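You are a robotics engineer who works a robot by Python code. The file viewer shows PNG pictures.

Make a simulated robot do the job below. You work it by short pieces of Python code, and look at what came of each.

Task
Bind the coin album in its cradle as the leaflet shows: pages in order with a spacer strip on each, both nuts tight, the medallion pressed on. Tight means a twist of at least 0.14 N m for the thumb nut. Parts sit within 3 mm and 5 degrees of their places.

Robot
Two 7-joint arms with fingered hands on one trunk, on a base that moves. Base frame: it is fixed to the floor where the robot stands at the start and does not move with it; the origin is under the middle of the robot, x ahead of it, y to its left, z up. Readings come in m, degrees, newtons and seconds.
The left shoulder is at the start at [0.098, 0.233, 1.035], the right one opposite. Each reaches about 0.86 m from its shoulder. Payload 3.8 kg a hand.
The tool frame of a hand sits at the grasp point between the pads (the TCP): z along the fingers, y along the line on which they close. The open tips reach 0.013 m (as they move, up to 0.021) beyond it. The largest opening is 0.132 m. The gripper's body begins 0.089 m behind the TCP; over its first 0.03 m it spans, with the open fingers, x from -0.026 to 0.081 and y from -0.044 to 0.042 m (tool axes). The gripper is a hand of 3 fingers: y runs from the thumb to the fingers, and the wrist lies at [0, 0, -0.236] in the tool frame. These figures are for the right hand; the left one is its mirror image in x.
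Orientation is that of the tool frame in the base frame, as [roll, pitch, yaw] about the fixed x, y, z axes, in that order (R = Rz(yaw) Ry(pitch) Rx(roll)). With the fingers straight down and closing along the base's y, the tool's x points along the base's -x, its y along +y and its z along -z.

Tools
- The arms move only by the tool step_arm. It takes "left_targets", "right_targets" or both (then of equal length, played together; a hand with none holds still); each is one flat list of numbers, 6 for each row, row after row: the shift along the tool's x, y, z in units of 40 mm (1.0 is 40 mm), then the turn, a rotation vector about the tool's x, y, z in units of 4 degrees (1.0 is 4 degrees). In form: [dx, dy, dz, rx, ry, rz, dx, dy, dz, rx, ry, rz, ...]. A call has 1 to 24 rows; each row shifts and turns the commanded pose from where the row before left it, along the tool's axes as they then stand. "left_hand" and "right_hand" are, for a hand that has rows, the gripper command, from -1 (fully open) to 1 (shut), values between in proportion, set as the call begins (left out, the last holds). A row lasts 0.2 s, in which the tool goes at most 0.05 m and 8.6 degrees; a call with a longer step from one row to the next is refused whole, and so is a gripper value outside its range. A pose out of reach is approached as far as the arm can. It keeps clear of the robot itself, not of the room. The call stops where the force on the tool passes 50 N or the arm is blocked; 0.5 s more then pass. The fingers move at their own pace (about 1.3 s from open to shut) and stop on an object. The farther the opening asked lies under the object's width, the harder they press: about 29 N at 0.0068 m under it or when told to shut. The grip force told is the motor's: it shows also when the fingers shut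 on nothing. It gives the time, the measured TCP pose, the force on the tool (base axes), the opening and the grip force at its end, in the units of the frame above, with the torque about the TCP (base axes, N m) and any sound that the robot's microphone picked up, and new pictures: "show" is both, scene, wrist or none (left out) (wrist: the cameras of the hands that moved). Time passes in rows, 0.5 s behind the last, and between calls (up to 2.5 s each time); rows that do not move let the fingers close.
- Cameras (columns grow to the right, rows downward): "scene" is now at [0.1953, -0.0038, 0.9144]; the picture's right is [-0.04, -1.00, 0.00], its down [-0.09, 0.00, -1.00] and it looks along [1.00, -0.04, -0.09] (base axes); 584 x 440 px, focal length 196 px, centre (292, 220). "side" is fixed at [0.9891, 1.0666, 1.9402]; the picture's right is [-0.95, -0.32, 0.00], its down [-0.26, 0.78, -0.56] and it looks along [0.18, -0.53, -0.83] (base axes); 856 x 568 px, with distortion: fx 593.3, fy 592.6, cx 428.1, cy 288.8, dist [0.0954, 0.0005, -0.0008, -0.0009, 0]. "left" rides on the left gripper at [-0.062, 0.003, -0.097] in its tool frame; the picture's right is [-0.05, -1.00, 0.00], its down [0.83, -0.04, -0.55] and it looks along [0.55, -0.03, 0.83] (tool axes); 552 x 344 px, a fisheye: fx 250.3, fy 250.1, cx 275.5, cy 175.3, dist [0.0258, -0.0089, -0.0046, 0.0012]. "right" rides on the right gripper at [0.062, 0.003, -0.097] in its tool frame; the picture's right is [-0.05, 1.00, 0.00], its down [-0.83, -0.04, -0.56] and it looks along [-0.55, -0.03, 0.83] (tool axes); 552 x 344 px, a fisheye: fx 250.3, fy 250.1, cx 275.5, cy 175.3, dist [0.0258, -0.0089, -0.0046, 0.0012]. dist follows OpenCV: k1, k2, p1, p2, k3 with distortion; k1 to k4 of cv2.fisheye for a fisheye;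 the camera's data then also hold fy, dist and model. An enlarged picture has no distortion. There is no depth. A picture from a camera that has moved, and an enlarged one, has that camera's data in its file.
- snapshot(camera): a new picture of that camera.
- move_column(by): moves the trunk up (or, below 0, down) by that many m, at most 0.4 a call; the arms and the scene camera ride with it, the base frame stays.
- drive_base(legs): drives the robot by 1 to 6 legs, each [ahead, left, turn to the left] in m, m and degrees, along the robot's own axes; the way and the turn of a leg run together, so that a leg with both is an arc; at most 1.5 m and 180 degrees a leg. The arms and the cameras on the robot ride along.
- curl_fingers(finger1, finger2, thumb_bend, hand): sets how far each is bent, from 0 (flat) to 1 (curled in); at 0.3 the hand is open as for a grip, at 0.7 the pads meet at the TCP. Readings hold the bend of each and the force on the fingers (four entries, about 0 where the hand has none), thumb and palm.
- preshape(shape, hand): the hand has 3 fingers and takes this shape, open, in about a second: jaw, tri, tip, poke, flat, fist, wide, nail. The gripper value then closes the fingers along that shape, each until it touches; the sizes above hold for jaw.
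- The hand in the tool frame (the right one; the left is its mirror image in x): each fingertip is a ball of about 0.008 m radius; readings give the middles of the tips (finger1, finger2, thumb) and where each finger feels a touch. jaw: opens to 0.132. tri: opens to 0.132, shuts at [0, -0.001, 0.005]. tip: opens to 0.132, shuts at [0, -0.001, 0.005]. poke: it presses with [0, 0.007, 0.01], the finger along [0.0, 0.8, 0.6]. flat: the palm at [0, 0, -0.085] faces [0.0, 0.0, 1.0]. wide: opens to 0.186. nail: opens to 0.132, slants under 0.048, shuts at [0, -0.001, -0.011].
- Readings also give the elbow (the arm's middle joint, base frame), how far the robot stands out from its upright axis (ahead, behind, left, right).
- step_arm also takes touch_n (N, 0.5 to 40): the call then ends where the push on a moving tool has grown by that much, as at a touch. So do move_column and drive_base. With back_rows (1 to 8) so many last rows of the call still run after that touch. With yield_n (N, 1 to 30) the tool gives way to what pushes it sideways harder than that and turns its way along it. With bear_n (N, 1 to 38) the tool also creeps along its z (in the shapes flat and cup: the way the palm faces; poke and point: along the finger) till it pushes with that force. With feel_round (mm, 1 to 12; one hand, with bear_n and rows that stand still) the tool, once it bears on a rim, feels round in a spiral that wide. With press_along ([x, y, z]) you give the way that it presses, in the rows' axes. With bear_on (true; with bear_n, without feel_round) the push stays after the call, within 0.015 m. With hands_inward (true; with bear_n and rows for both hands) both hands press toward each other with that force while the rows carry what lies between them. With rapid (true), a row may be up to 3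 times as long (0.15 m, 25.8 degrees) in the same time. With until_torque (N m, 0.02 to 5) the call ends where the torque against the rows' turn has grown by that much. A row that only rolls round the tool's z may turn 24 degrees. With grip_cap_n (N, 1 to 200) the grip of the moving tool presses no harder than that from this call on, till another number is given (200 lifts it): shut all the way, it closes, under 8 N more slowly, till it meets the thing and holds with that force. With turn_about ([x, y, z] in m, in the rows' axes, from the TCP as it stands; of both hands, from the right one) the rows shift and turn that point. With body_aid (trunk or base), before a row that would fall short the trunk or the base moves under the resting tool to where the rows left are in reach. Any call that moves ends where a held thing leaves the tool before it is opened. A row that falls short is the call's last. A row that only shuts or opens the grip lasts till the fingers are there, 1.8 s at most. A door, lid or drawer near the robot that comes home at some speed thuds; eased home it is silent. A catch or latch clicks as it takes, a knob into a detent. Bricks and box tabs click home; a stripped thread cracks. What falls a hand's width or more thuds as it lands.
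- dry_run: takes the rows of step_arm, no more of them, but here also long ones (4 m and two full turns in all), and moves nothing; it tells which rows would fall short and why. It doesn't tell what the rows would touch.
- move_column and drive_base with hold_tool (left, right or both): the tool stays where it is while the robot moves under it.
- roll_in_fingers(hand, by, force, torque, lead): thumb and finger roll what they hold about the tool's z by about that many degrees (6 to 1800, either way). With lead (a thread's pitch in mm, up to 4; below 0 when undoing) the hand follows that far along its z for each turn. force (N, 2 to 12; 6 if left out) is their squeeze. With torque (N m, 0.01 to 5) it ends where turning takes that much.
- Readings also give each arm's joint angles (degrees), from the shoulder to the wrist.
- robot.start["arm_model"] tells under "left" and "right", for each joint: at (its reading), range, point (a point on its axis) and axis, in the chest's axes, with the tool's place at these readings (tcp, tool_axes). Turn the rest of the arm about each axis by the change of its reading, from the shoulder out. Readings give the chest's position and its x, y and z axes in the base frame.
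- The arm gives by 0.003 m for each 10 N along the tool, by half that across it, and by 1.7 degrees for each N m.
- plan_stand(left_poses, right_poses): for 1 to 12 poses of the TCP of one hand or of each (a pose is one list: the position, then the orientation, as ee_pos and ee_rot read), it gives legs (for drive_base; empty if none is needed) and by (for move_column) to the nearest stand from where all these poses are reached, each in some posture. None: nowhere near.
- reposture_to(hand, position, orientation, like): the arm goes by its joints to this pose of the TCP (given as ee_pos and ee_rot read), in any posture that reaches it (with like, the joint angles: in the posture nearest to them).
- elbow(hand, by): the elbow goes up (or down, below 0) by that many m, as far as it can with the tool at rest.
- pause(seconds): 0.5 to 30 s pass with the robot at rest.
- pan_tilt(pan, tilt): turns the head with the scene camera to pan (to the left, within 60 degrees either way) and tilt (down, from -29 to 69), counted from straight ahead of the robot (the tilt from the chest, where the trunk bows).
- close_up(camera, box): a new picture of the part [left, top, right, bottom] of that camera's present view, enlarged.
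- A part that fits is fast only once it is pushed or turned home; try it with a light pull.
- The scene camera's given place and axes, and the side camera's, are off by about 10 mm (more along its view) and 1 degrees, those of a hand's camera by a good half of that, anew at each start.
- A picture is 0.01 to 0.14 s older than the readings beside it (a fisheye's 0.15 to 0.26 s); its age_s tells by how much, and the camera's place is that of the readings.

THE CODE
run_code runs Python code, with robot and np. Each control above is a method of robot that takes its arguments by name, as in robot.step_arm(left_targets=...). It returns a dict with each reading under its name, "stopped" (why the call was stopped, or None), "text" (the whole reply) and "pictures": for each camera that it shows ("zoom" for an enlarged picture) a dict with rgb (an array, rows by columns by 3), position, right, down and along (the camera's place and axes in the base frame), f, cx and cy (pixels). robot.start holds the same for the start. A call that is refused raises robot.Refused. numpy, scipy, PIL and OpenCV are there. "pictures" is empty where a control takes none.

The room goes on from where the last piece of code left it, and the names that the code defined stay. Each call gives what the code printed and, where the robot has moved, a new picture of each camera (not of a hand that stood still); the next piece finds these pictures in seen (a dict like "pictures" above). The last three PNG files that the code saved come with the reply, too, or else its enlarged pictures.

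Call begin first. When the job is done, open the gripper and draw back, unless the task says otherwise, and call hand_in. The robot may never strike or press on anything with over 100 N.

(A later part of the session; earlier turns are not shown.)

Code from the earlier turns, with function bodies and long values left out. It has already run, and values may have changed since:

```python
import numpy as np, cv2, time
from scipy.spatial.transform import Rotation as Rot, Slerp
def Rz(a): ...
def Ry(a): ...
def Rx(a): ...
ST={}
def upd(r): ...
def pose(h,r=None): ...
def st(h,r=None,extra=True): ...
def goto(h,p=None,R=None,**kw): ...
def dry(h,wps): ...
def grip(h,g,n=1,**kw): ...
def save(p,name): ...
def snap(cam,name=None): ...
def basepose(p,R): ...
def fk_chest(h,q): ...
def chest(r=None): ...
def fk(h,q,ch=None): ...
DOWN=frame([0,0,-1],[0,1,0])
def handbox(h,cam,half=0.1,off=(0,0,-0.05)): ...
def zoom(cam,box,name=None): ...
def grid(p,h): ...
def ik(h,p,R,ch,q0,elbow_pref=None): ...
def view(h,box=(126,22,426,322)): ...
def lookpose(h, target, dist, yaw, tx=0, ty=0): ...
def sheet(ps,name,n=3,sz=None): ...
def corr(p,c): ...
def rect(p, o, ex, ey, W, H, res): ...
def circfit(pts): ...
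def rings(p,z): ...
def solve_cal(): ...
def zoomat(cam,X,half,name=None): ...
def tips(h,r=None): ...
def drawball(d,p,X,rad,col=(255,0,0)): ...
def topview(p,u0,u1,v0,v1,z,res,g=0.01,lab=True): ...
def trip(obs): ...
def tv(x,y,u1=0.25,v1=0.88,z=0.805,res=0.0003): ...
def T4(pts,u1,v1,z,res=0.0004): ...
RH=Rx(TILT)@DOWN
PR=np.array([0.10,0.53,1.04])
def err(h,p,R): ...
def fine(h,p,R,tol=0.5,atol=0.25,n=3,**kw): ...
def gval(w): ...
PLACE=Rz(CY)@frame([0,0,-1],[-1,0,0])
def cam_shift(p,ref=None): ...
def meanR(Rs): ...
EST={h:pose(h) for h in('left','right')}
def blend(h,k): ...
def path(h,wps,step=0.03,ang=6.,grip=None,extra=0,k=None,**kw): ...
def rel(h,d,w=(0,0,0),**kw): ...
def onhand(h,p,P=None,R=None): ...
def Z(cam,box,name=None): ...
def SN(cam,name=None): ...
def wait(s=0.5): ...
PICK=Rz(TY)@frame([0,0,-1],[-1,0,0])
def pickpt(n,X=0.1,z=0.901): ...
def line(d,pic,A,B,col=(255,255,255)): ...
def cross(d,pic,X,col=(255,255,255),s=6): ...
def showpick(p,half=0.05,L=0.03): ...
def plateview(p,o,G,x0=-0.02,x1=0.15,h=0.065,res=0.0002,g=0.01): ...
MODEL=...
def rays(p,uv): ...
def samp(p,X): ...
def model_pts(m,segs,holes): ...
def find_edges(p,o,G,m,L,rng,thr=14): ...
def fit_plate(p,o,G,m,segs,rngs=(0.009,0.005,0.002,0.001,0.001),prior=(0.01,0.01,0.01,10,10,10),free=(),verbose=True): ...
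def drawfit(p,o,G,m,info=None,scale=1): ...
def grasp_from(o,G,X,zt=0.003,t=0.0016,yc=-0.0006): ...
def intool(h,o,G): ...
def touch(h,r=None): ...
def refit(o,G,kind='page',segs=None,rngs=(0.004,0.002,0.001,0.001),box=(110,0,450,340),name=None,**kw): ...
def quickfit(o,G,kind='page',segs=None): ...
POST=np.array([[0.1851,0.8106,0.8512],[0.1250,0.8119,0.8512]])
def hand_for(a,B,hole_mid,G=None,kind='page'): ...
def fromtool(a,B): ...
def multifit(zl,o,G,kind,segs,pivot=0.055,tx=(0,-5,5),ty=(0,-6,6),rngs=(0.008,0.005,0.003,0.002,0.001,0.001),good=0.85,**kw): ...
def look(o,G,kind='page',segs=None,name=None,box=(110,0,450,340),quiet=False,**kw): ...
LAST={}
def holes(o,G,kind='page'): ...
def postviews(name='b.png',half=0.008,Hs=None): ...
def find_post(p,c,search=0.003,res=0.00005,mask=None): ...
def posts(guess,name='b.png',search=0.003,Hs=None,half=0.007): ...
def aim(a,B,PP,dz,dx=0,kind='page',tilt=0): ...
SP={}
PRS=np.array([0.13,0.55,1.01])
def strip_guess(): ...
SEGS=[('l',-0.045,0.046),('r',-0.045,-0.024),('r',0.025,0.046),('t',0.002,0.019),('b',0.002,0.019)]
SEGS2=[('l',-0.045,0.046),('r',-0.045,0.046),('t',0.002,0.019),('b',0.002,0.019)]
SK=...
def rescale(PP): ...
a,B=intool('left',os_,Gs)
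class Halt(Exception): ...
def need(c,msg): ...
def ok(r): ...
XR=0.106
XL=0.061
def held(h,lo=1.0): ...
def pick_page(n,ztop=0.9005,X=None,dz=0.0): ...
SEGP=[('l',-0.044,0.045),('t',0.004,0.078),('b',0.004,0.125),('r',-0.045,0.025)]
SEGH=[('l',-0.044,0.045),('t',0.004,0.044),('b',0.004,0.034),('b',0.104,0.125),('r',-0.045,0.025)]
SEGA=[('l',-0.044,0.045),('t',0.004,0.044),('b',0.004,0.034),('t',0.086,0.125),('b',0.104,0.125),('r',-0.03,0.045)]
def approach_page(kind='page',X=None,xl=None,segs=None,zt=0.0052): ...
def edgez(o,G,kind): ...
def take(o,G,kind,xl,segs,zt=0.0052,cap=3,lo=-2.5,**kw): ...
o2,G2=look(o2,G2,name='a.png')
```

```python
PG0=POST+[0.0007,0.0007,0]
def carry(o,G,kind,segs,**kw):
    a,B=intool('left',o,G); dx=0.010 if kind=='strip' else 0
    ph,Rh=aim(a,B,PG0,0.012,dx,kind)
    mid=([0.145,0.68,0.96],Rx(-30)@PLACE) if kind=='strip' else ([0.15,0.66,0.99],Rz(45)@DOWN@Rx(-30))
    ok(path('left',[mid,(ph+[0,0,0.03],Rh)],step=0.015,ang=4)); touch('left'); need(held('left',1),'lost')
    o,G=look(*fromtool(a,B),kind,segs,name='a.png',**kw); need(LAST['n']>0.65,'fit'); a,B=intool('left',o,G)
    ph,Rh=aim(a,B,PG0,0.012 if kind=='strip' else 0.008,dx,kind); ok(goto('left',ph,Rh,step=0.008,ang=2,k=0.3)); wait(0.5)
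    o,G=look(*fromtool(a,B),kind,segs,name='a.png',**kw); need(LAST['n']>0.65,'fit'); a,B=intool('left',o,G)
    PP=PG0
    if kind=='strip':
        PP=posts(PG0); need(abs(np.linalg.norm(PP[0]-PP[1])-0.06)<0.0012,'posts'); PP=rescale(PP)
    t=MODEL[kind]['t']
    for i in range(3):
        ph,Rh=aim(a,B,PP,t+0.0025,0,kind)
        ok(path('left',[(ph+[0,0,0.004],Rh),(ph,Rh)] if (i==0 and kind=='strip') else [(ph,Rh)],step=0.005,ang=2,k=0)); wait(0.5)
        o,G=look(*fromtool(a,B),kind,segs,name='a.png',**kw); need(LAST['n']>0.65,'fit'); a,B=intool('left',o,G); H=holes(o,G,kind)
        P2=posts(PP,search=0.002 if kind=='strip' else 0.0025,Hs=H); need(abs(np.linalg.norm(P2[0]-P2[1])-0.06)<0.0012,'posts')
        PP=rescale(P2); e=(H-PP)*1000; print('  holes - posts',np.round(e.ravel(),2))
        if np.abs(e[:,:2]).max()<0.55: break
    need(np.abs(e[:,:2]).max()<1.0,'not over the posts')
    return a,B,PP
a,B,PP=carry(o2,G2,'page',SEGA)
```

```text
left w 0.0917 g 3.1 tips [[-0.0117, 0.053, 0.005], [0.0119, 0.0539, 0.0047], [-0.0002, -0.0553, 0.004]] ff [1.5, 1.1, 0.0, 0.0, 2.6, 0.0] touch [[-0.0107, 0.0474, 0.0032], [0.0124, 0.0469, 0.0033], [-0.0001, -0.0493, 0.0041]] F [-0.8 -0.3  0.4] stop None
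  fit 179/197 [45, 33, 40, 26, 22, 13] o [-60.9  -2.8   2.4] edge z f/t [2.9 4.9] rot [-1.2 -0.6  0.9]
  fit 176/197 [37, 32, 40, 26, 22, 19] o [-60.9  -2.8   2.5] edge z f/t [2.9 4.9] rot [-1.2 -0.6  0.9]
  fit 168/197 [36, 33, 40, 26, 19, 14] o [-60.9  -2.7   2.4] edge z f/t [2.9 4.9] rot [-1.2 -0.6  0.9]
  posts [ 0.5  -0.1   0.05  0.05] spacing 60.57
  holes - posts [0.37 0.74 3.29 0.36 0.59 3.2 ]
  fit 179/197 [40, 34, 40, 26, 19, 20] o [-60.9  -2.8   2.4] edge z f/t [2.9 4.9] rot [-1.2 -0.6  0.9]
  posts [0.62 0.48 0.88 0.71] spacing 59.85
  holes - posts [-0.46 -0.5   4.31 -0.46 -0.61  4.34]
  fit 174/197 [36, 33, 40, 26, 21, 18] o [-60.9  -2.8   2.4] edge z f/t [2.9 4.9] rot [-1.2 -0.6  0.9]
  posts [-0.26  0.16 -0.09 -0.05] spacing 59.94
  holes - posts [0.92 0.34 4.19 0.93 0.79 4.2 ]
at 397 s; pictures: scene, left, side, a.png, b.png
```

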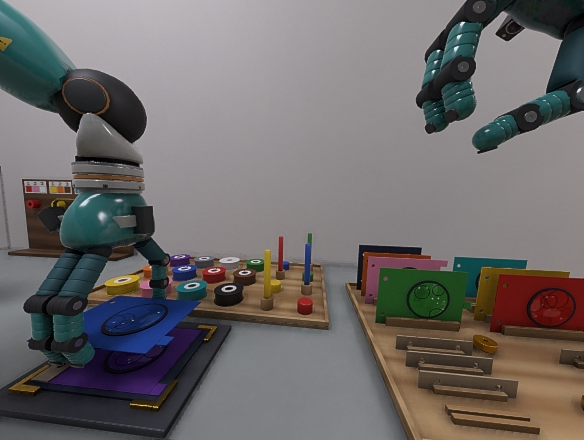

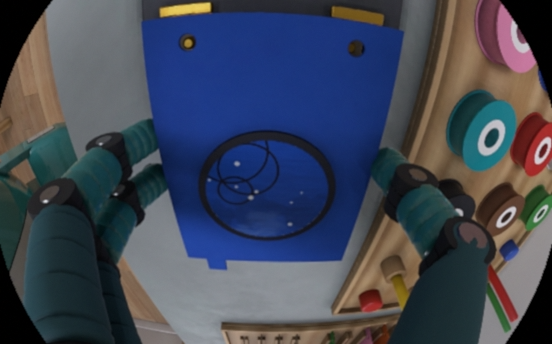

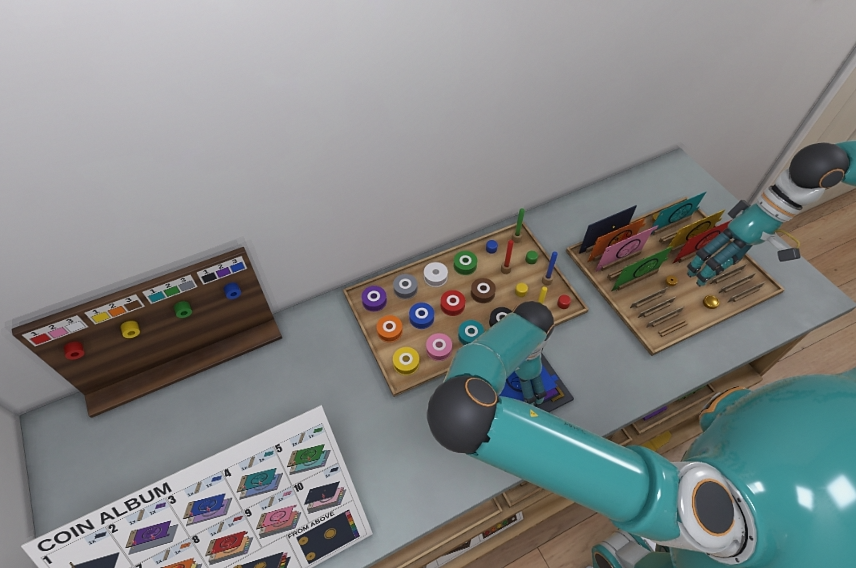

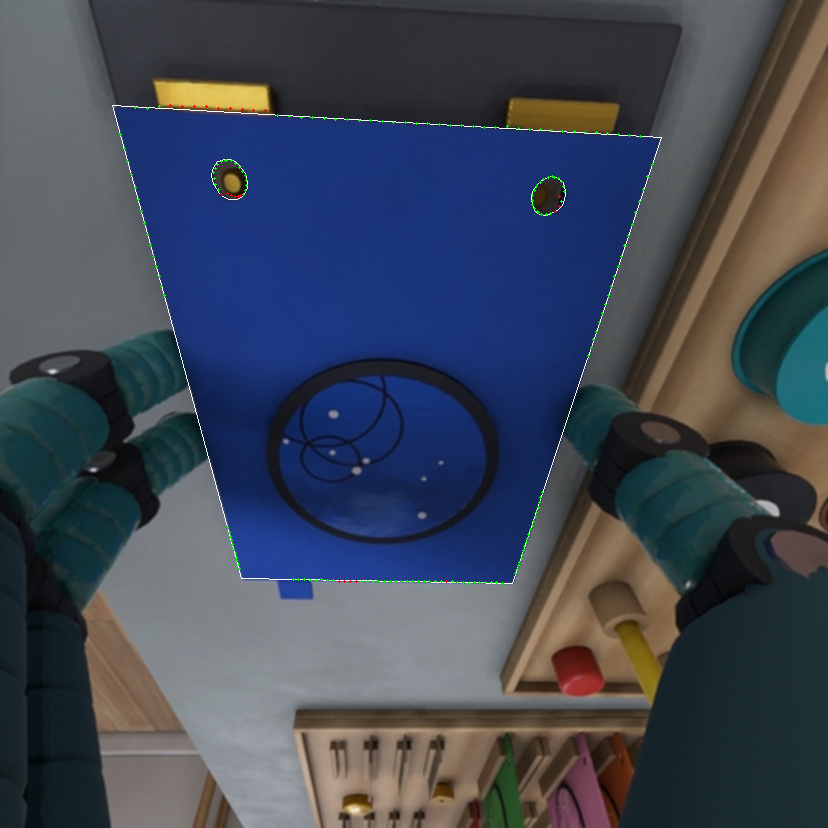

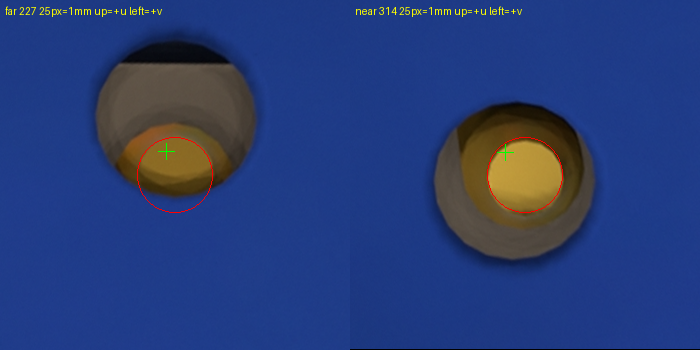

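```python
STACK=[0.8095+0.0036]
def thread(a,B,PP,kind,segs,**kw):
    H=holes(*fromtool(a,B),kind); e=(PP-H).mean(0)
    r=path('left',[(EST['left'][0]+[e[0]*0.6,e[1]*0.6,-0.001],None),(EST['left'][0]+[e[0]*0.6,e[1]*0.6,e[2]-0.004],None)],step=0.0015,k=0,touch_n=2); touch('left'); ok(r); wait(0.5)
    o,G=look(*fromtool(a,B),kind,segs,name='a.png',**{**kw,'good':0.72}); H=holes(o,G,kind)
    P2=posts(PP,search=0.0025,Hs=H); e=(rescale(P2)-H)*1000; print('  posts - holes',np.round(e.ravel(),2))
    need(e[:,2].min()>0.8 and np.abs(e[:,:2]).max()<1.2,'not threaded')
    return (*intool('left',o,G),e/1000)
def finish(a,B,e,kind):
    t=MODEL[kind]['t']; H=holes(*fromtool(a,B),kind).mean(0); e=e.mean(0)
    P,R=EST['left']; tipz=(np.array(ST['r']['left_fingertips'])@R.T+P)[:,2].min()
    floor=0.812 if kind=='strip' else 0.8095
    dz=max(STACK[0]+0.0055+t/2-H[2],floor+0.0108-tipz); print('  down',dz)
    r=rel('left',[e[0]*0.5,e[1]*0.5,min(dz,-0.0005)],step=0.003,k=0,touch_n=2); touch('left')
    grip('left',gval(MODEL[kind]['H']+0.017),2); need(not held('left',0.5),'still touching')
    ok(rel('left',[0,0,0.035],step=0.01)); ok(goto('left',[0.155,0.79,0.90],PLACE)); wait(0.5)
    STACK[0]+=t
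    z1=Z('left',[170,10,390,230]); upd(robot.pan_tilt(pan=35,tilt=20)); z2=zoomat('scene',[0.15,0.785,0.825],0.06); sheet([z1,z2],'c.png',2); upd(robot.pan_tilt(pan=5,tilt=5))
    ok(goto('left',[0.15,0.80,0.97],PLACE,step=0.02))
a,B,e=thread(a,B,PP,'page',SEGA); finish(a,B,e,'page')
```

```text
left w 0.0917 g 3.6 tips [[-0.0117, 0.053, 0.005], [0.0119, 0.0539, 0.0047], [-0.0002, -0.0553, 0.004]] ff [1.6, 1.0, 0.0, 0.1, 2.7, 0.0] touch [[-0.0108, 0.0475, 0.0028], [0.0115, 0.047, 0.003], [0.0003, -0.0493, 0.004]] F [-0.6 -0.6  0.2] stop None
  fit 148/197 [37, 33, 22, 21, 19, 16] o [-60.9  -3.    1.4] edge z f/t [2.2 4.6] rot [-1.4 -1.2  0.9]
  posts [-0.63  0.2  -0.02  0.14] spacing 59.50
  posts - holes [-0.76  0.03  2.46 -0.77 -0.23  2.21]
  down -0.0242733302511432
left w 0.0913 g 3.2 tips [[-0.0116, 0.0518, 0.0042], [0.0119, 0.0527, 0.0067], [-0.0001, -0.0551, 0.0054]] ff [0.7, 1.2, 0.0, 0.1, 2.3, 0.0] touch [[-0.0116, 0.0479, -0.0029], [0.0115, 0.0479, 0.0002], [0.0008, -0.0481, 0.004]] F [0.3 0.3 0.1] stop None
at 409 s; pictures: scene, left, side, a.png, b.png, c.png
```

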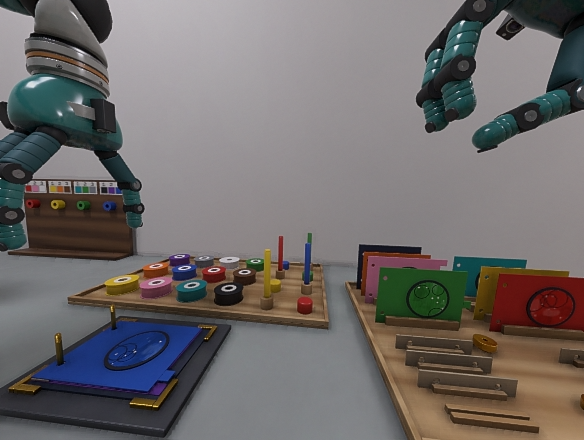

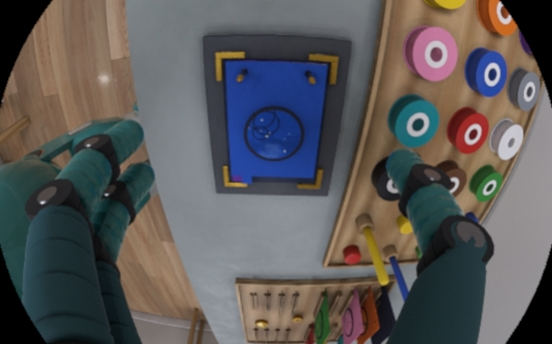

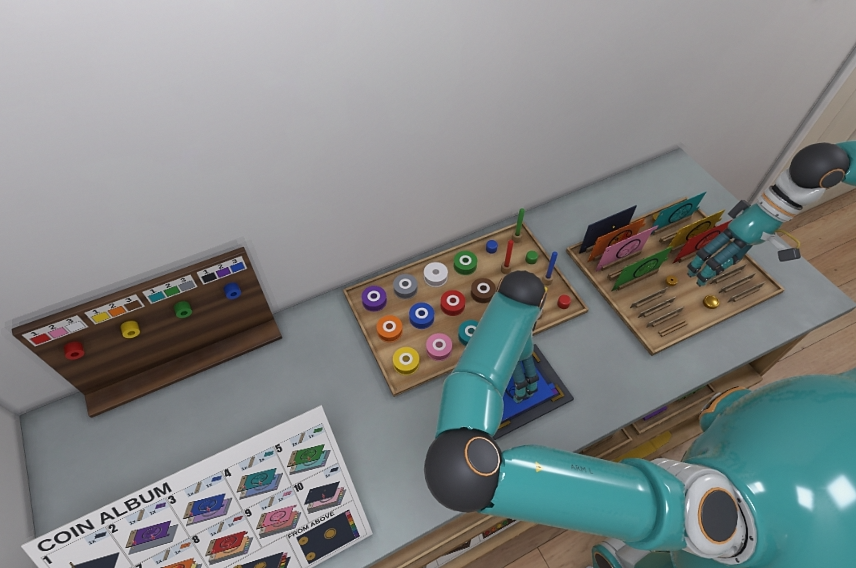

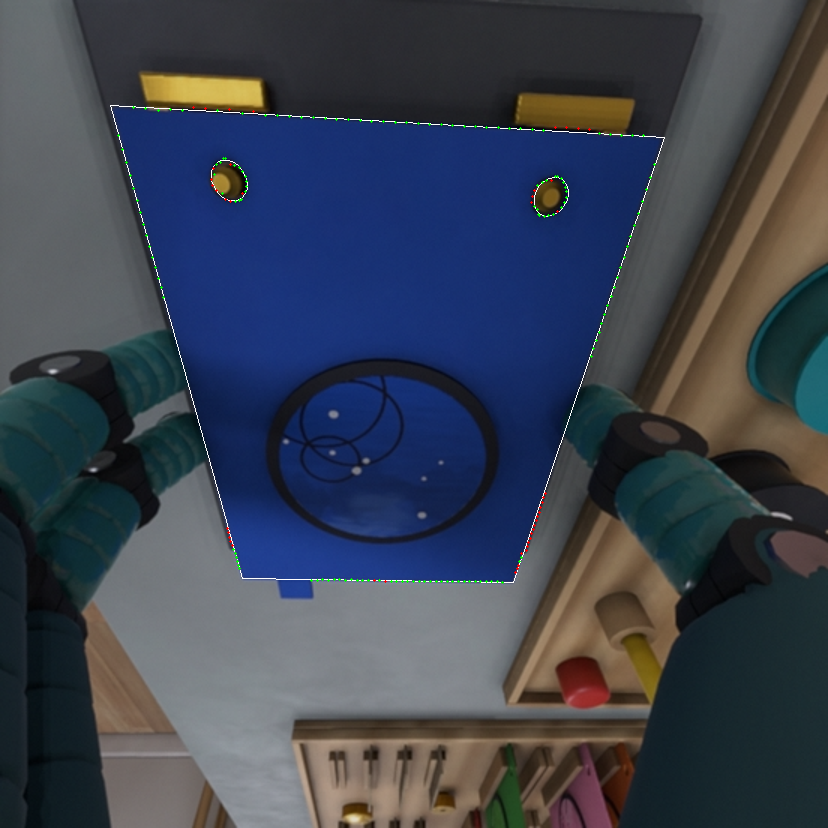

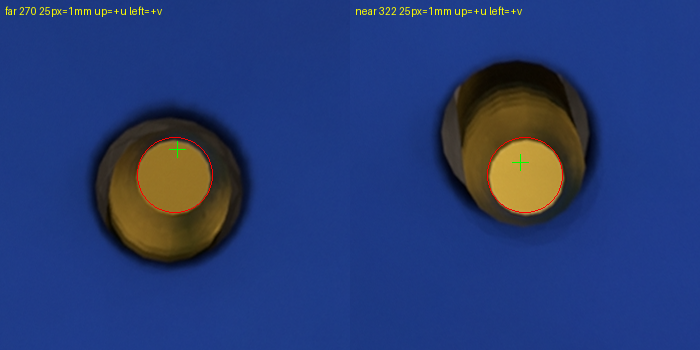

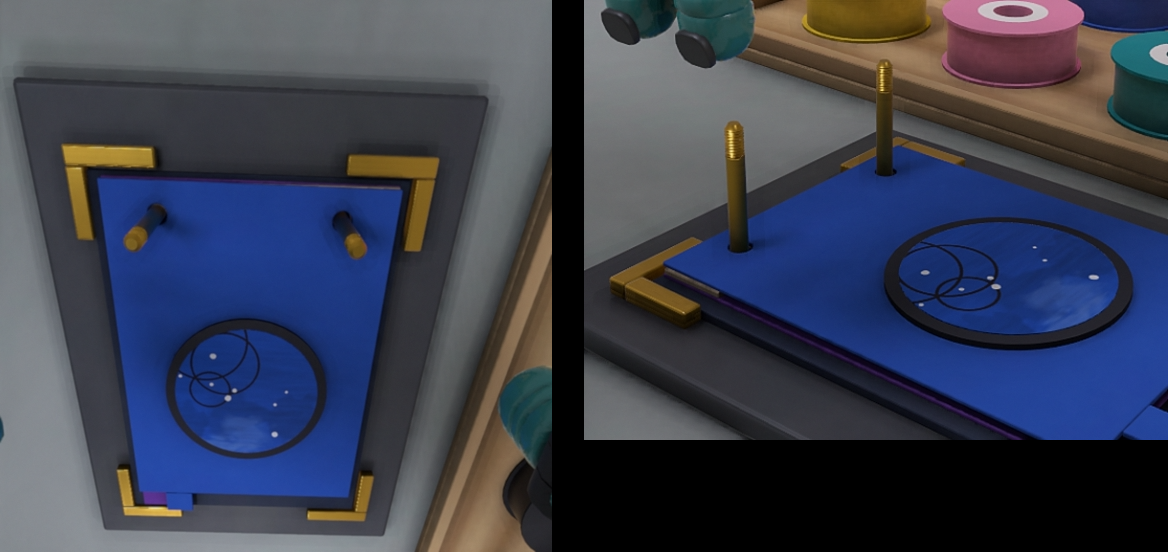

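```python
def pick_strip(n):
    p=SP[n]+[-0.0006,-0.0006,0]
    ok(path('right',[([0.14,max(0.3,p[1]),0.99],Rz(50)@DOWN),(p+[0,0,0.06],PICK)],grip=gval(0.010)))
    ok(goto('right',p+[0,0,0.02],PICK,step=0.01,k=0.4)); blend('right',0.2)
    im1,_=showpick(p,0.06,0.048)
    ok(goto('right',p+[0,0,0.010],PICK,step=0.006,grip=gval(0.008),k=0.2))
    ok(goto('right',p+[0,0,0.0017],PICK,step=0.003,touch_n=3,k=0)); touch('right')
    grip('right',1,2,grip_cap_n=10); touch('right'); need(held('right',4),'no grip')
    ok(rel('right',[0,0,0.02],step=0.005)); im2,_=showpick(p+[0,0,0.02],0.06,0.048); LAST['pick']=[im1,im2]
    ok(goto('right',[p[0],p[1],0.94],PICK,step=0.02))
    ok(path('right',[([0.13,0.42,1.0],Rz(45)@DOWN),(PRS,RH)],step=0.02,ang=5)); touch('right')
SKW={k:v for k,v in SK.items() if k!='kind'}
def approach_strip(zt=0.0054):
    o,G=strip_guess(); pl,Rl=grasp_from(o,G,0.010,zt,0.002,-0.0003)
    ok(path('left',[([0.14,0.72,1.02],Rx(-30)@PLACE),(pl-0.04*Rl[:,2],Rl)],grip=gval(0.12),step=0.02,ang=5)); wait(0.5)
    o,G=look(o,G,'strip',SEGS,name='a.png',**{**SKW,'good':0.75,'rngs':(0.005,0.004,0.003,0.002,0.001,0.001)}); need(LAST['n']>0.6,'fit')
    pl,Rl=grasp_from(o,G,0.010,zt,0.002,-0.0003); ok(goto('left',pl-0.015*Rl[:,2],Rl,step=0.012,k=0)); wait(0.5)
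    o,G=look(o,G,'strip',SEGS,name='a.png',good=0.8,**SKW); need(LAST['n']>0.65,'fit')
    pl,Rl=grasp_from(o,G,0.010,zt,0.002,-0.0003); ok(goto('left',pl,Rl,step=0.006,k=0)); wait(0.5)
    o,G=look(o,G,'strip',SEGS,name='a.png',good=0.8,**SKW); need(LAST['n']>0.65,'fit')
    grip('left',gval(0.104),1)
    return o,G
def take(o,G,kind,xl,segs,zt=0.0052,cap=3,lo=-2.5,**kw):
    m=MODEL[kind]; kw=dict(kw); kw.setdefault('good',0.8); tolx=0.0006 if kind=='strip' else 0.0012
    for i in range(7):
        wait(0.5); o,G=look(o,G,kind,segs,name='a.png',**kw); need(LAST['n']>0.65,'fit')
        pl,Rl=grasp_from(o,G,xl,zt,m['t'],-0.0003); e=EST['left'][1].T@(EST['left'][0]-pl); ez=edgez(o,G,kind)
        if abs(e[0])<tolx and abs(e[1])<0.0011 and np.abs(ez-zt*1000).max()<0.85: break
        ok(goto('left',EST['left'][0]+0.6*(pl-EST['left'][0]),Rl,k=0))
    need(np.abs(ez-zt*1000).max()<1.3 and abs(e[0])<tolx+0.0005,'not aligned')
    grip('left',gval(m['H']+0.0038),1); r=grip('left',1,1,grip_cap_n=cap); touch('left')
    o,G=look(o,G,kind,segs,name='a.png',**kw); ez=edgez(o,G,kind); ff=r['left_finger forces']
    need(ff[4]>0.8 and ff[0]+ff[1]>0.8 and ez.max()<7 and ez.min()>lo,'left grip doubtful')
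    grip('right',gval(0.007),1); wait(1); touch('left'); o,G=look(o,G,kind,segs,name='a.png',**kw); ez=edgez(o,G,kind)
    need(held('left',1.2) and ez.max()<7.3 and ez.min()>lo-1.5,'left grip doubtful 2')
    grip('right',gval(0.016),1); ok(rel('right',-0.03*EST['right'][1][:,2],step=0.008)); ok(rel('right',[0,-0.09,0.0]))
    return o,G
def carry(o,G,kind,segs,**kw):
    a,B=intool('left',o,G); dx=0.010 if kind=='strip' else 0; kw=dict(kw); kw.setdefault('good',0.8)
    ph,Rh=aim(a,B,PG0,0.012,dx,kind)
    mid=([0.145,0.68,0.96],Rx(-30)@PLACE) if kind=='strip' else ([0.15,0.66,0.99],Rz(45)@DOWN@Rx(-30))
    ok(path('left',[mid,(ph+[0,0,0.03],Rh)],step=0.015,ang=4)); touch('left'); need(held('left',1),'lost')
    o,G=look(*fromtool(a,B),kind,segs,name='a.png',**kw); need(LAST['n']>0.65,'fit'); a,B=intool('left',o,G)
    ph,Rh=aim(a,B,PG0,0.012 if kind=='strip' else 0.009,dx,kind); ok(goto('left',ph,Rh,step=0.008,ang=2,k=0.3)); wait(0.5)
    o,G=look(*fromtool(a,B),kind,segs,name='a.png',**kw); need(LAST['n']>0.65,'fit'); a,B=intool('left',o,G)
    PP=PG0; t=MODEL[kind]['t']; meas=[]
    if kind=='strip':
        PP=posts(PG0); need(abs(np.linalg.norm(PP[0]-PP[1])-0.06)<0.0012,'posts'); PP=rescale(PP); meas.append(PP)
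    for i in range(3):
        ph,Rh=aim(a,B,PP,t+0.002,0,kind)
        ok(path('left',[(ph+[0,0,0.005],Rh),(ph,Rh)],step=0.005,ang=2,k=0)); wait(0.5)
        o,G=look(*fromtool(a,B),kind,segs,name='a.png',**kw); need(LAST['n']>0.65,'fit'); a,B=intool('left',o,G); H=holes(o,G,kind)
        P2=posts(PP,search=0.002 if kind=='strip' else 0.0025,Hs=H); need(abs(np.linalg.norm(P2[0]-P2[1])-0.06)<0.0015,'posts')
        P2=rescale(P2); meas.append(P2); PP=np.mean(meas[-2:],0); e=(H-P2)*1000; print('  holes - posts',np.round(e.ravel(),2))
        if np.abs(e[:,:2]).max()<0.6: break
    need(np.abs(e[:,:2]).max()<1.1,'not over the posts')
    return a,B,PP
def thread(a,B,PP,kind,segs,**kw):
    H=holes(*fromtool(a,B),kind); e=(PP-H).mean(0)
    r=path('left',[(EST['left'][0]+[e[0]*0.8,e[1]*0.8,-0.001],None),(EST['left'][0]+[e[0]*0.8,e[1]*0.8,e[2]-0.005],None)],step=0.0015,k=0,touch_n=2); touch('left'); ok(r); wait(0.5)
    o,G=look(*fromtool(a,B),kind,segs,name='a.png',**{**kw,'good':0.72}); H=holes(o,G,kind)
    P2=posts(PP+[0,0,-0.001],search=0.0025,Hs=H); e=(rescale(P2)-H)*1000; print('  posts - holes',np.round(e.ravel(),2))
    need(e[:,2].min()>0.8 and np.abs(e[:,:2]).max()<1.2,'not threaded')
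    return (*intool('left',o,G),e/1000)
pick_strip('L2'); os_,Gs=approach_strip(); sheet(LAST['pick'],'b.png',2)
os_,Gs=take(os_,Gs,'strip',0.010,SEGS,zt=0.0054,lo=2,**SKW)
```

```text
right w 0.0059 g 0.0 tips [[0.013, 0.0113, 0.0063], [-0.0115, 0.012, 0.0064], [-0.0005, -0.0129, 0.0044]] ff [0.0, 0.0, 0.0, 0.0, 0.0, 0.1] touch None F [ 0.2  0.2 -0.2] stop None
right w 0.0001 g 9.4 tips [[0.0122, 0.0068, 0.0058], [-0.0114, 0.007, 0.0049], [0.0, -0.0079, 0.0033]] ff [4.2, 5.6, 0.0, 0.0, 8.8, 0.0] touch [[0.0118, 0.0009, 0.0048], [-0.012, 0.0018, 0.007], [0.0002, -0.0013, 0.0041]] F [-0.4 -0.5  2.3] stop None
right w 0.0001 g 10.2 tips [[0.0122, 0.0068, 0.0058], [-0.0114, 0.007, 0.0049], [0.0, -0.0068, 0.0038]] ff [4.4, 4.4, 0.0, 0.1, 8.7, 0.0] touch [[0.0106, 0.001, 0.0059], [-0.0129, 0.0013, 0.0051], [0.0, -0.001, 0.004]] F [-0.2 -0.4  0.3] stop None
  fit 97/134 [26, 22, 3, 8, 24, 14] o [-10.6  -1.2  45.4] edge z f/t [46.1 45.4] rot [ 0.5  3.7 -0.3]
  fit 124/134 [46, 22, 9, 9, 21, 17] o [-10.   -0.6  19.6] edge z f/t [20.3 20.8] rot [-0.3  0.2 -0.1]
  fit 116/134 [42, 22, 9, 9, 18, 16] o [-9.7 -0.8  3.4] edge z f/t [3.9 4.8] rot [-0.5  0.4  0.4]
  fit 116/134 [42, 22, 9, 9, 19, 15] o [-9.7 -0.8  3.6] edge z f/t [4.1 4.9] rot [-0.5  0.4  0.4]
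  fit 114/134 [42, 22, 9, 9, 18, 14] o [-10.5  -0.3   3.8] edge z f/t [4.8 4.9] rot [-0.1 -0.1  0.2]
left w 0.0937 g 3.2 tips [[-0.012, 0.0544, 0.0049], [0.0121, 0.0548, 0.0049], [0.0001, -0.0564, 0.0049]] ff [2.0, 1.2, 0.0, 0.0, 1.7, 0.1] touch [[-0.0094, 0.0485, 0.0055], [0.0104, 0.0475, 0.0041], [0.0007, -0.0478, 0.0048]] F [-2.1  1.1  0.4] stop None
  fit 108/134 [42, 22, 5, 8, 15, 16] o [-10.3  -1.2   4.1] edge z f/t [4.5 5.4] rot [-0.6  0.5  0.5]
left w 0.0868 g 3.2 tips [[-0.0122, 0.0485, 0.0058], [0.0122, 0.0508, 0.0052], [0.0002, -0.0541, 0.0045]] ff [0.4, 1.7, 0.1, 0.1, 2.3, 0.1] touch [[-0.0083, 0.0487, 0.0023], [0.0115, 0.0496, -0.0011], [-0.0002, -0.0469, 0.0031]] F [ 0.  -1.3 -0.2] stop None
  fit 122/134 [43, 21, 6, 4, 24, 24] o [-9.4 -0.   4.6] edge z f/t [1.2 5.4] rot [-2.4 14.1 -1. ]
at 442 s; pictures: scene, right, left, side, b.png, a.png
```

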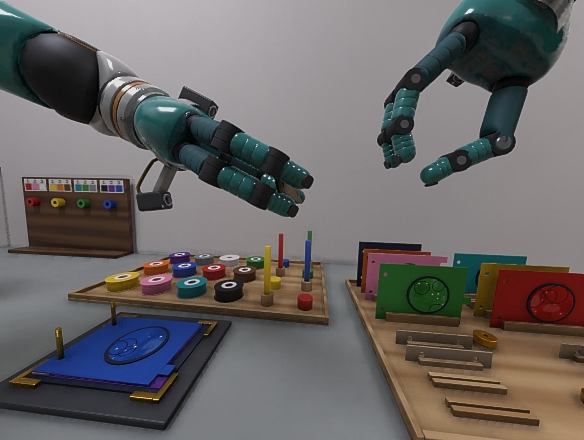

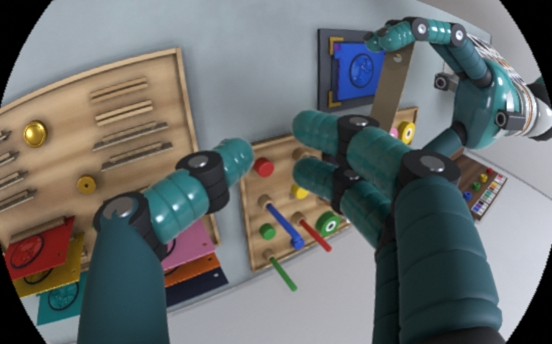

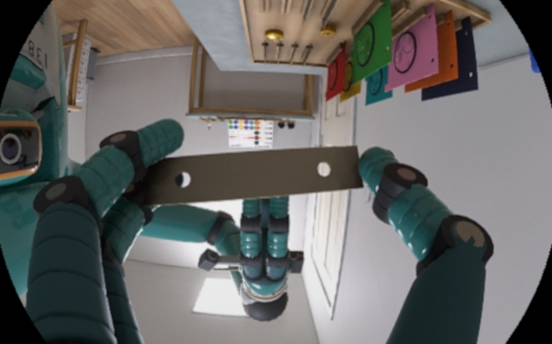

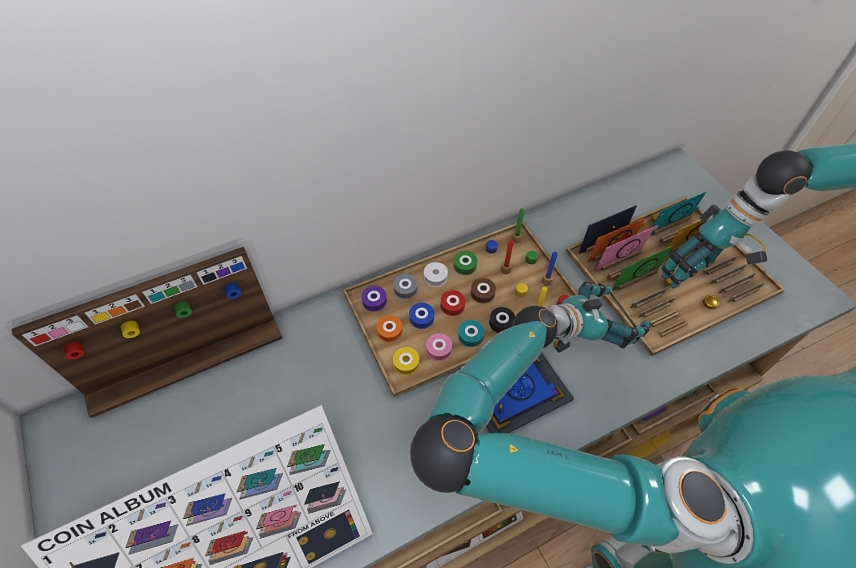

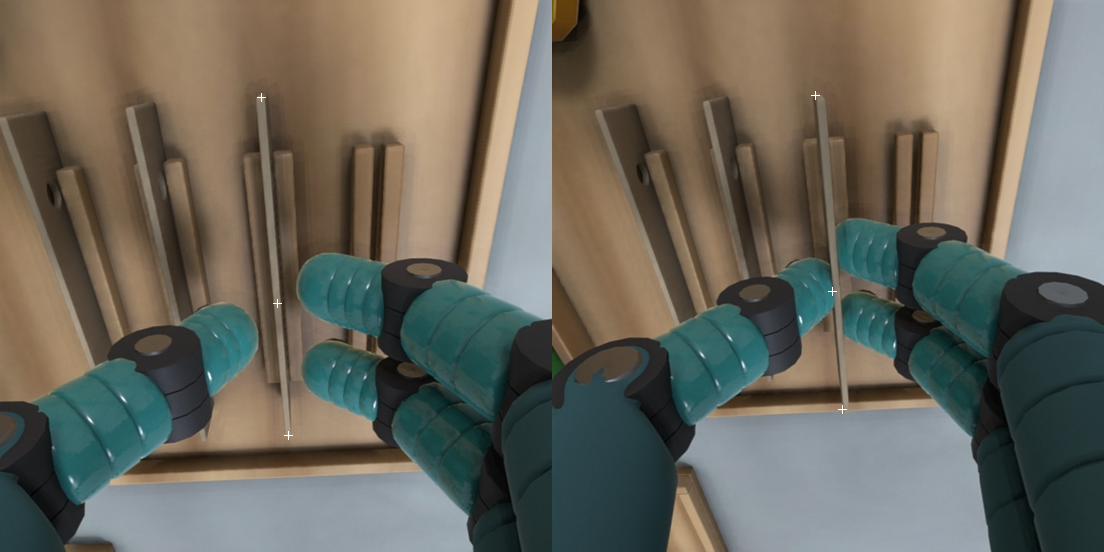

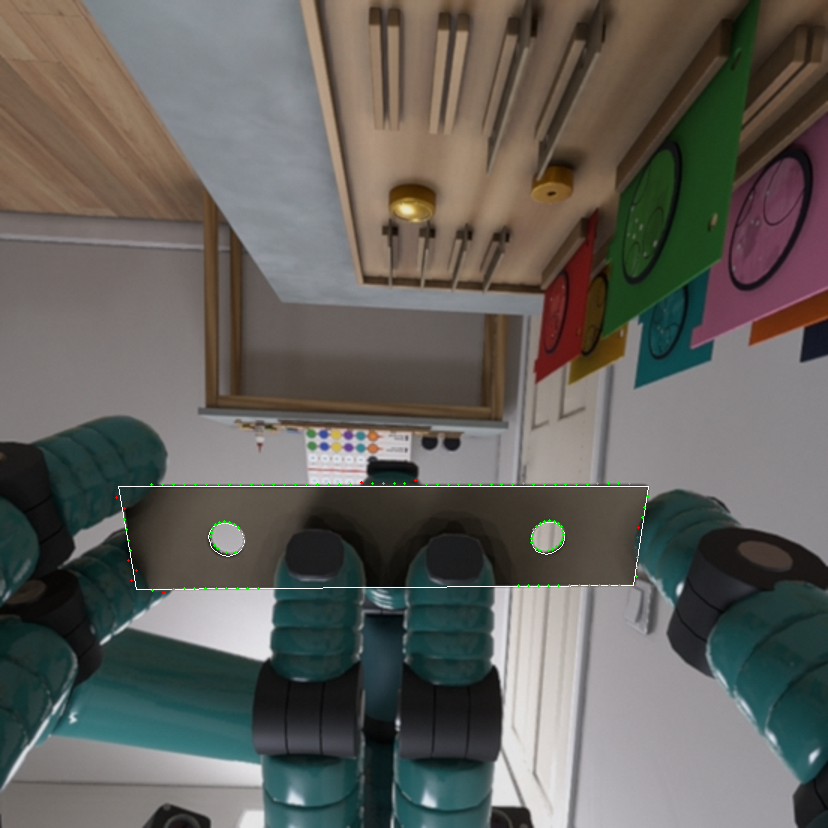

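```python
r=wait(1); touch('left')
zl=Z('left',(110,0,450,340),'b.png')
P,R=EST['left']; G0=R@np.diag([1.,-1,-1]); best=None
for ry in(0,-15,-30,-45,15,30):
  for rx in(-8,-14):
    for rz in(0,5,-5):
        G=G0@Rx(rx)@Rz(rz)@Ry(ry); o=P+R@[0,-0.003,-0.005]-G[:,0]*0.01
        try: res=fit_plate(zl,o,G,MODEL['strip'],SEGS2,rngs=(0.007,0.005,0.003,0.002,0.001,0.001),verbose=False,prior=(0.01,0.01,0.01,10,20,10))
        except Exception as ex: continue
        n=res[2]['inl'].sum()
        if best is None or n>best[0]: best=(n,res)
n,(os_,Gs,info)=best; a,B=intool('left',os_,Gs); print(n,a,np.degrees(Rot.from_matrix(B@np.diag([1.,-1,-1])).as_rotvec()),edgez(os_,Gs,'strip'))
drawfit(zl,os_,Gs,MODEL['strip'],info,1.5).save('a.png')
z=zoomat('scene',EST['left'][0],0.045,'c.png')
```

```text
left w 0.0768 g 2.7 tips [[-0.0124, 0.0428, 0.0047], [0.013, 0.0468, 0.0046], [0.0, -0.0499, 0.004]] ff [0.1, 2.2, 0.0, 0.0, 2.4, 0.0] touch [None, [0.0111, 0.0508, -0.0154], [0.0025, -0.0429, 0.004]] F [-1.4 -0.   0.6] stop None
120 [-0.0061  0.0044  0.0044] [-9.1758 45.5356 -4.2864] [-7.3874  8.992 ]
at 443 s; pictures: scene, side, b.png, a.png, c.png
```

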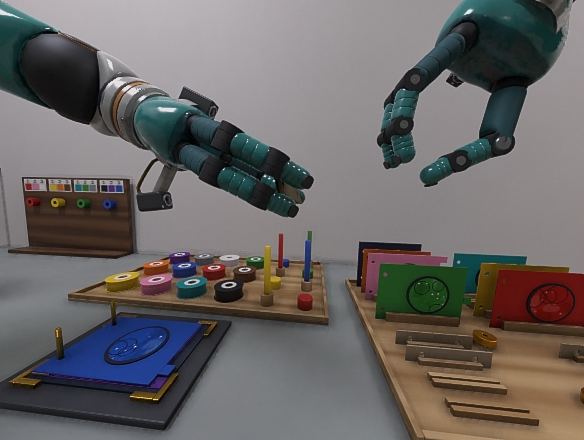

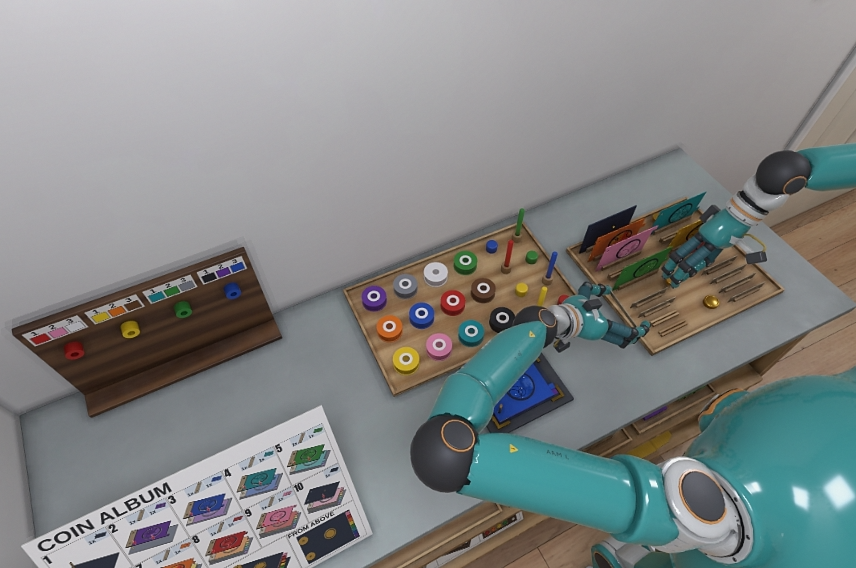

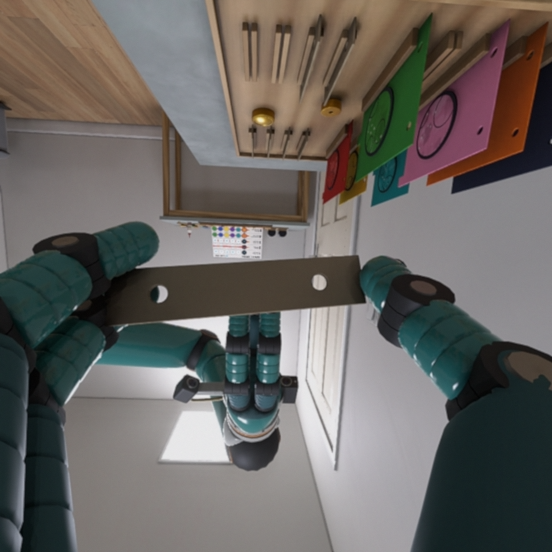

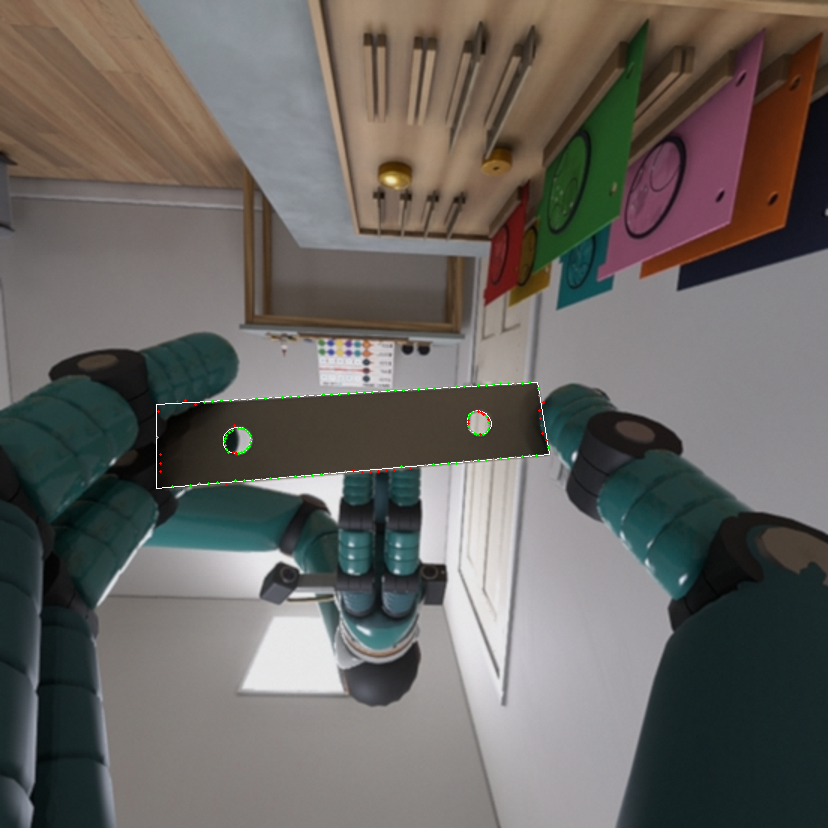

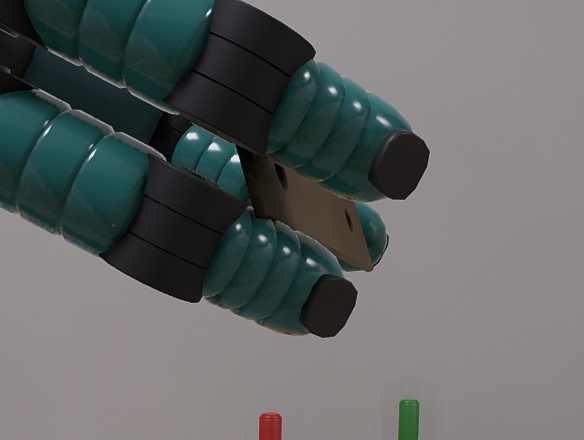

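```python
cs=os_+Gs@[0.01,0,-0.001]
P,R=EST['left']
# which sign turns the strip back towards the hand's plane
for s in(25,-25): print(s,np.round(R.T@(Gs@Ry(s))[:,0],2))
Gp=Gs@Ry(25) if (R.T@(Gs@Ry(25))[:,0])[0]>(R.T@(Gs@Ry(-25))[:,0])[0] else Gs@Ry(-25)
Rr_=np.stack([-Gp[:,1],Gp[:,2],-Gp[:,0]],1); pr=cs+Gp[:,0]*0.002-Rr_[:,2]*0.005+Gp[:,1]*0.002
print(pr,Rr_,np.linalg.det(Rr_))
print(dry('right',[(pr-0.05*Rr_[:,2]+[0,-0.03,0],Rr_),(pr-0.04*Rr_[:,2],Rr_),(pr,Rr_)])['text'])
r=path('right',[(pr-0.05*Rr_[:,2]+[0,-0.03,0],Rr_),(pr-0.03*Rr_[:,2],Rr_)],grip=gval(0.024),step=0.012,ang=4); st('right'); touch('left')
zl=Z('left',(110,0,450,340)); o,G,info=fit_plate(zl,os_,Gs,MODEL['strip'],SEGS2,rngs=(0.003,0.002,0.001)); drawfit(zl,o,G,MODEL['strip'],info,1.3).save('a.png')
zr=Z('right',[130,0,430,300]); drawfit(zr,o,G,MODEL['strip'],None,1.3).save('b.png')
```

```text
25 [ 0.94 -0.07 -0.35]
-25 [ 0.33 -0.16 -0.93]
[0.1299 0.5608 1.0131] [[-0.984   0.1635 -0.0708]
 [ 0.1563  0.983   0.0965]
 [ 0.0853  0.0839 -0.9928]] 1.0000000000000002
every row is in reach
right fingertips at the last pose, as now bent (base frame): [[0.819, 0.409, 1.012], [0.833, 0.39, 1.009], [0.799, 0.38, 1.009]]
right: p=[0.1318 0.5564 1.0429] z=[-0.07   0.096 -0.993] y=[0.17  0.982 0.083] F=[-1.1  0.6 -0.3] w=0.0232 g=0.1 q=[140.6, 45.6, -85.6, 100.6, 124.5, -81.5, 2.0] stop=None
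  > right joints allow a turn about the tool's z of: [190.0, -180.0]
left w 0.0768 g 3.4 tips [[-0.0124, 0.0428, 0.0047], [0.013, 0.0468, 0.0046], [0.0, -0.0499, 0.004]] ff [0.0, 2.2, 0.0, 0.0, 2.4, 0.0] touch [None, [0.0098, 0.0509, -0.016], [0.0018, -0.043, 0.0051]] F [0.6 0.3 0. ] stop None
fit: inliers [42, 45, 3, 2, 15, 21] of 158 rms 0.092 d [-0.1 -0.  -0.5] [ 0.4 -1.4 -0.1] {}
at 446 s; pictures: scene, right, side, a.png, b.png
```

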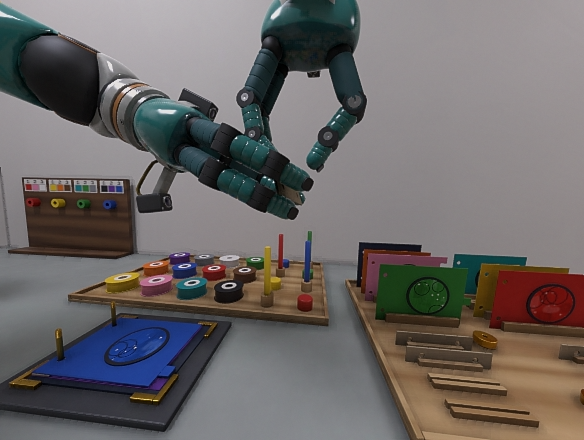

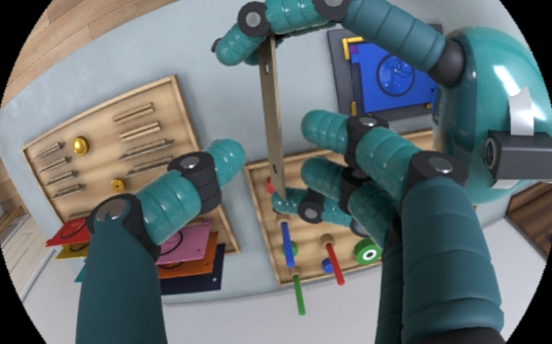

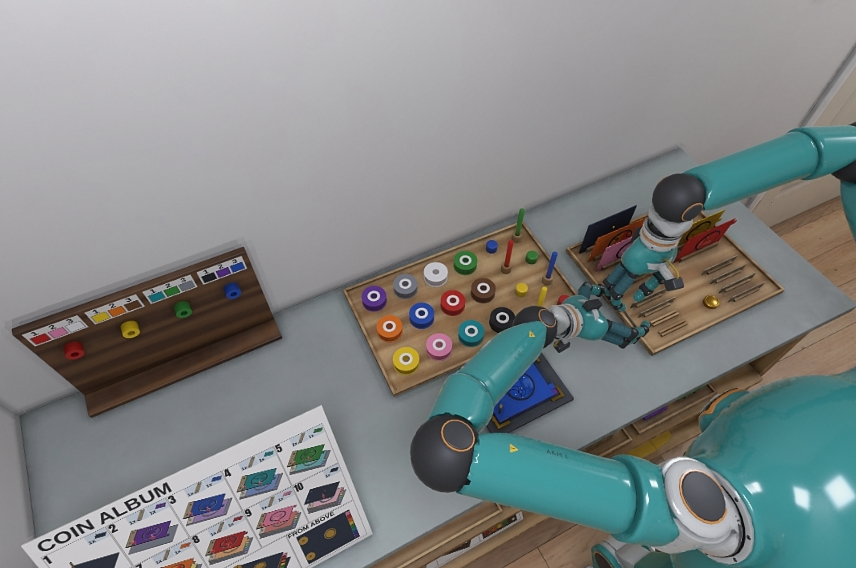

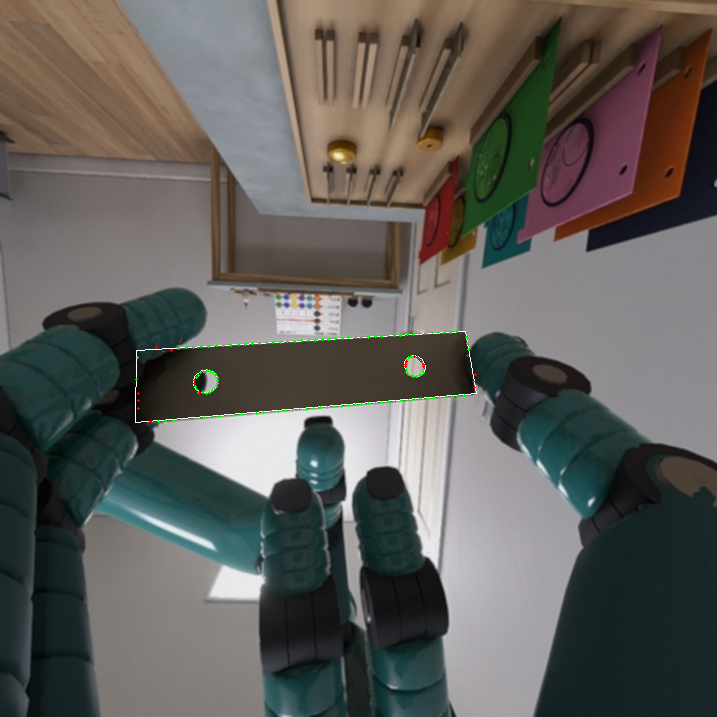

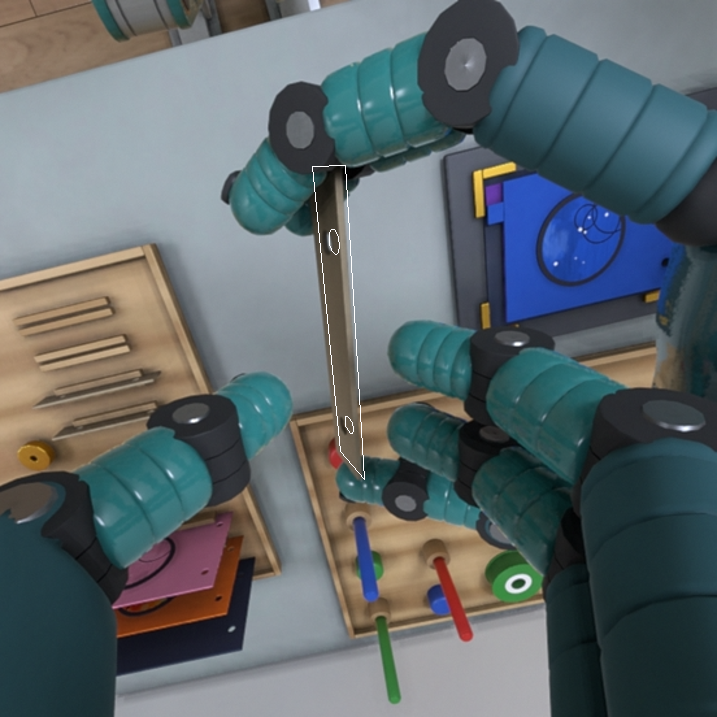

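```python
r=goto('right',pr,Rr_,step=0.005,k=0,touch_n=3); st('right'); touch('left')
zr=Z('right',[130,0,430,300]); im1=drawfit(zr,o,G,MODEL['strip'],None,1)
r=grip('right',gval(0.012),1); r=grip('right',1,2,grip_cap_n=6); touch('right'); touch('left')
zr=Z('right',[130,0,430,300]); zl=Z('left',(110,0,450,340)); sheet([im1,zr,zl],'a.png')
```

```text
right: p=[0.1302 0.5612 1.0129] z=[-0.072  0.094 -0.993] y=[0.159 0.984 0.082] F=[ 1.1 -0.8 -0.2] w=0.0232 g=0.1 q=[138.1, 44.8, -86.4, 103.1, 121.5, -78.5, 3.4] stop=None
  > right joints allow a turn about the tool's z of: [190.0, -180.0]
left w 0.0768 g 3.0 tips [[-0.0124, 0.0428, 0.0047], [0.013, 0.0468, 0.0046], [0.0, -0.0499, 0.004]] ff [0.1, 2.3, 0.1, 0.1, 2.4, 0.0] touch [None, [0.0103, 0.0506, -0.016], [0.0018, -0.0432, 0.0042]] F [-0.6  0.2 -0.2] stop None
right w 0.0 g 5.9 tips [[0.0114, 0.0067, 0.0051], [-0.012, 0.0059, 0.005], [0.0005, -0.0093, 0.0035]] ff [2.3, 3.5, 0.1, 0.0, 6.2, 0.0] touch [[0.0123, 0.0006, 0.0042], [-0.0113, 0.0005, 0.0045], [0.0004, -0.0021, 0.0063]] F [-0.4 -0.4 -0.5] stop None
left w 0.077 g 2.5 tips [[-0.0124, 0.0428, 0.0047], [0.013, 0.0468, 0.0046], [0.0, -0.0499, 0.004]] ff [0.9, 2.4, 0.0, 0.0, 2.3, 0.0] touch [[-0.0064, 0.0495, -0.0053], [0.0102, 0.05, -0.016], [0.0025, -0.0431, 0.0035]] F [-1.   0.1  0. ] stop None
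at 450 s; pictures: scene, right, side, a.png
```

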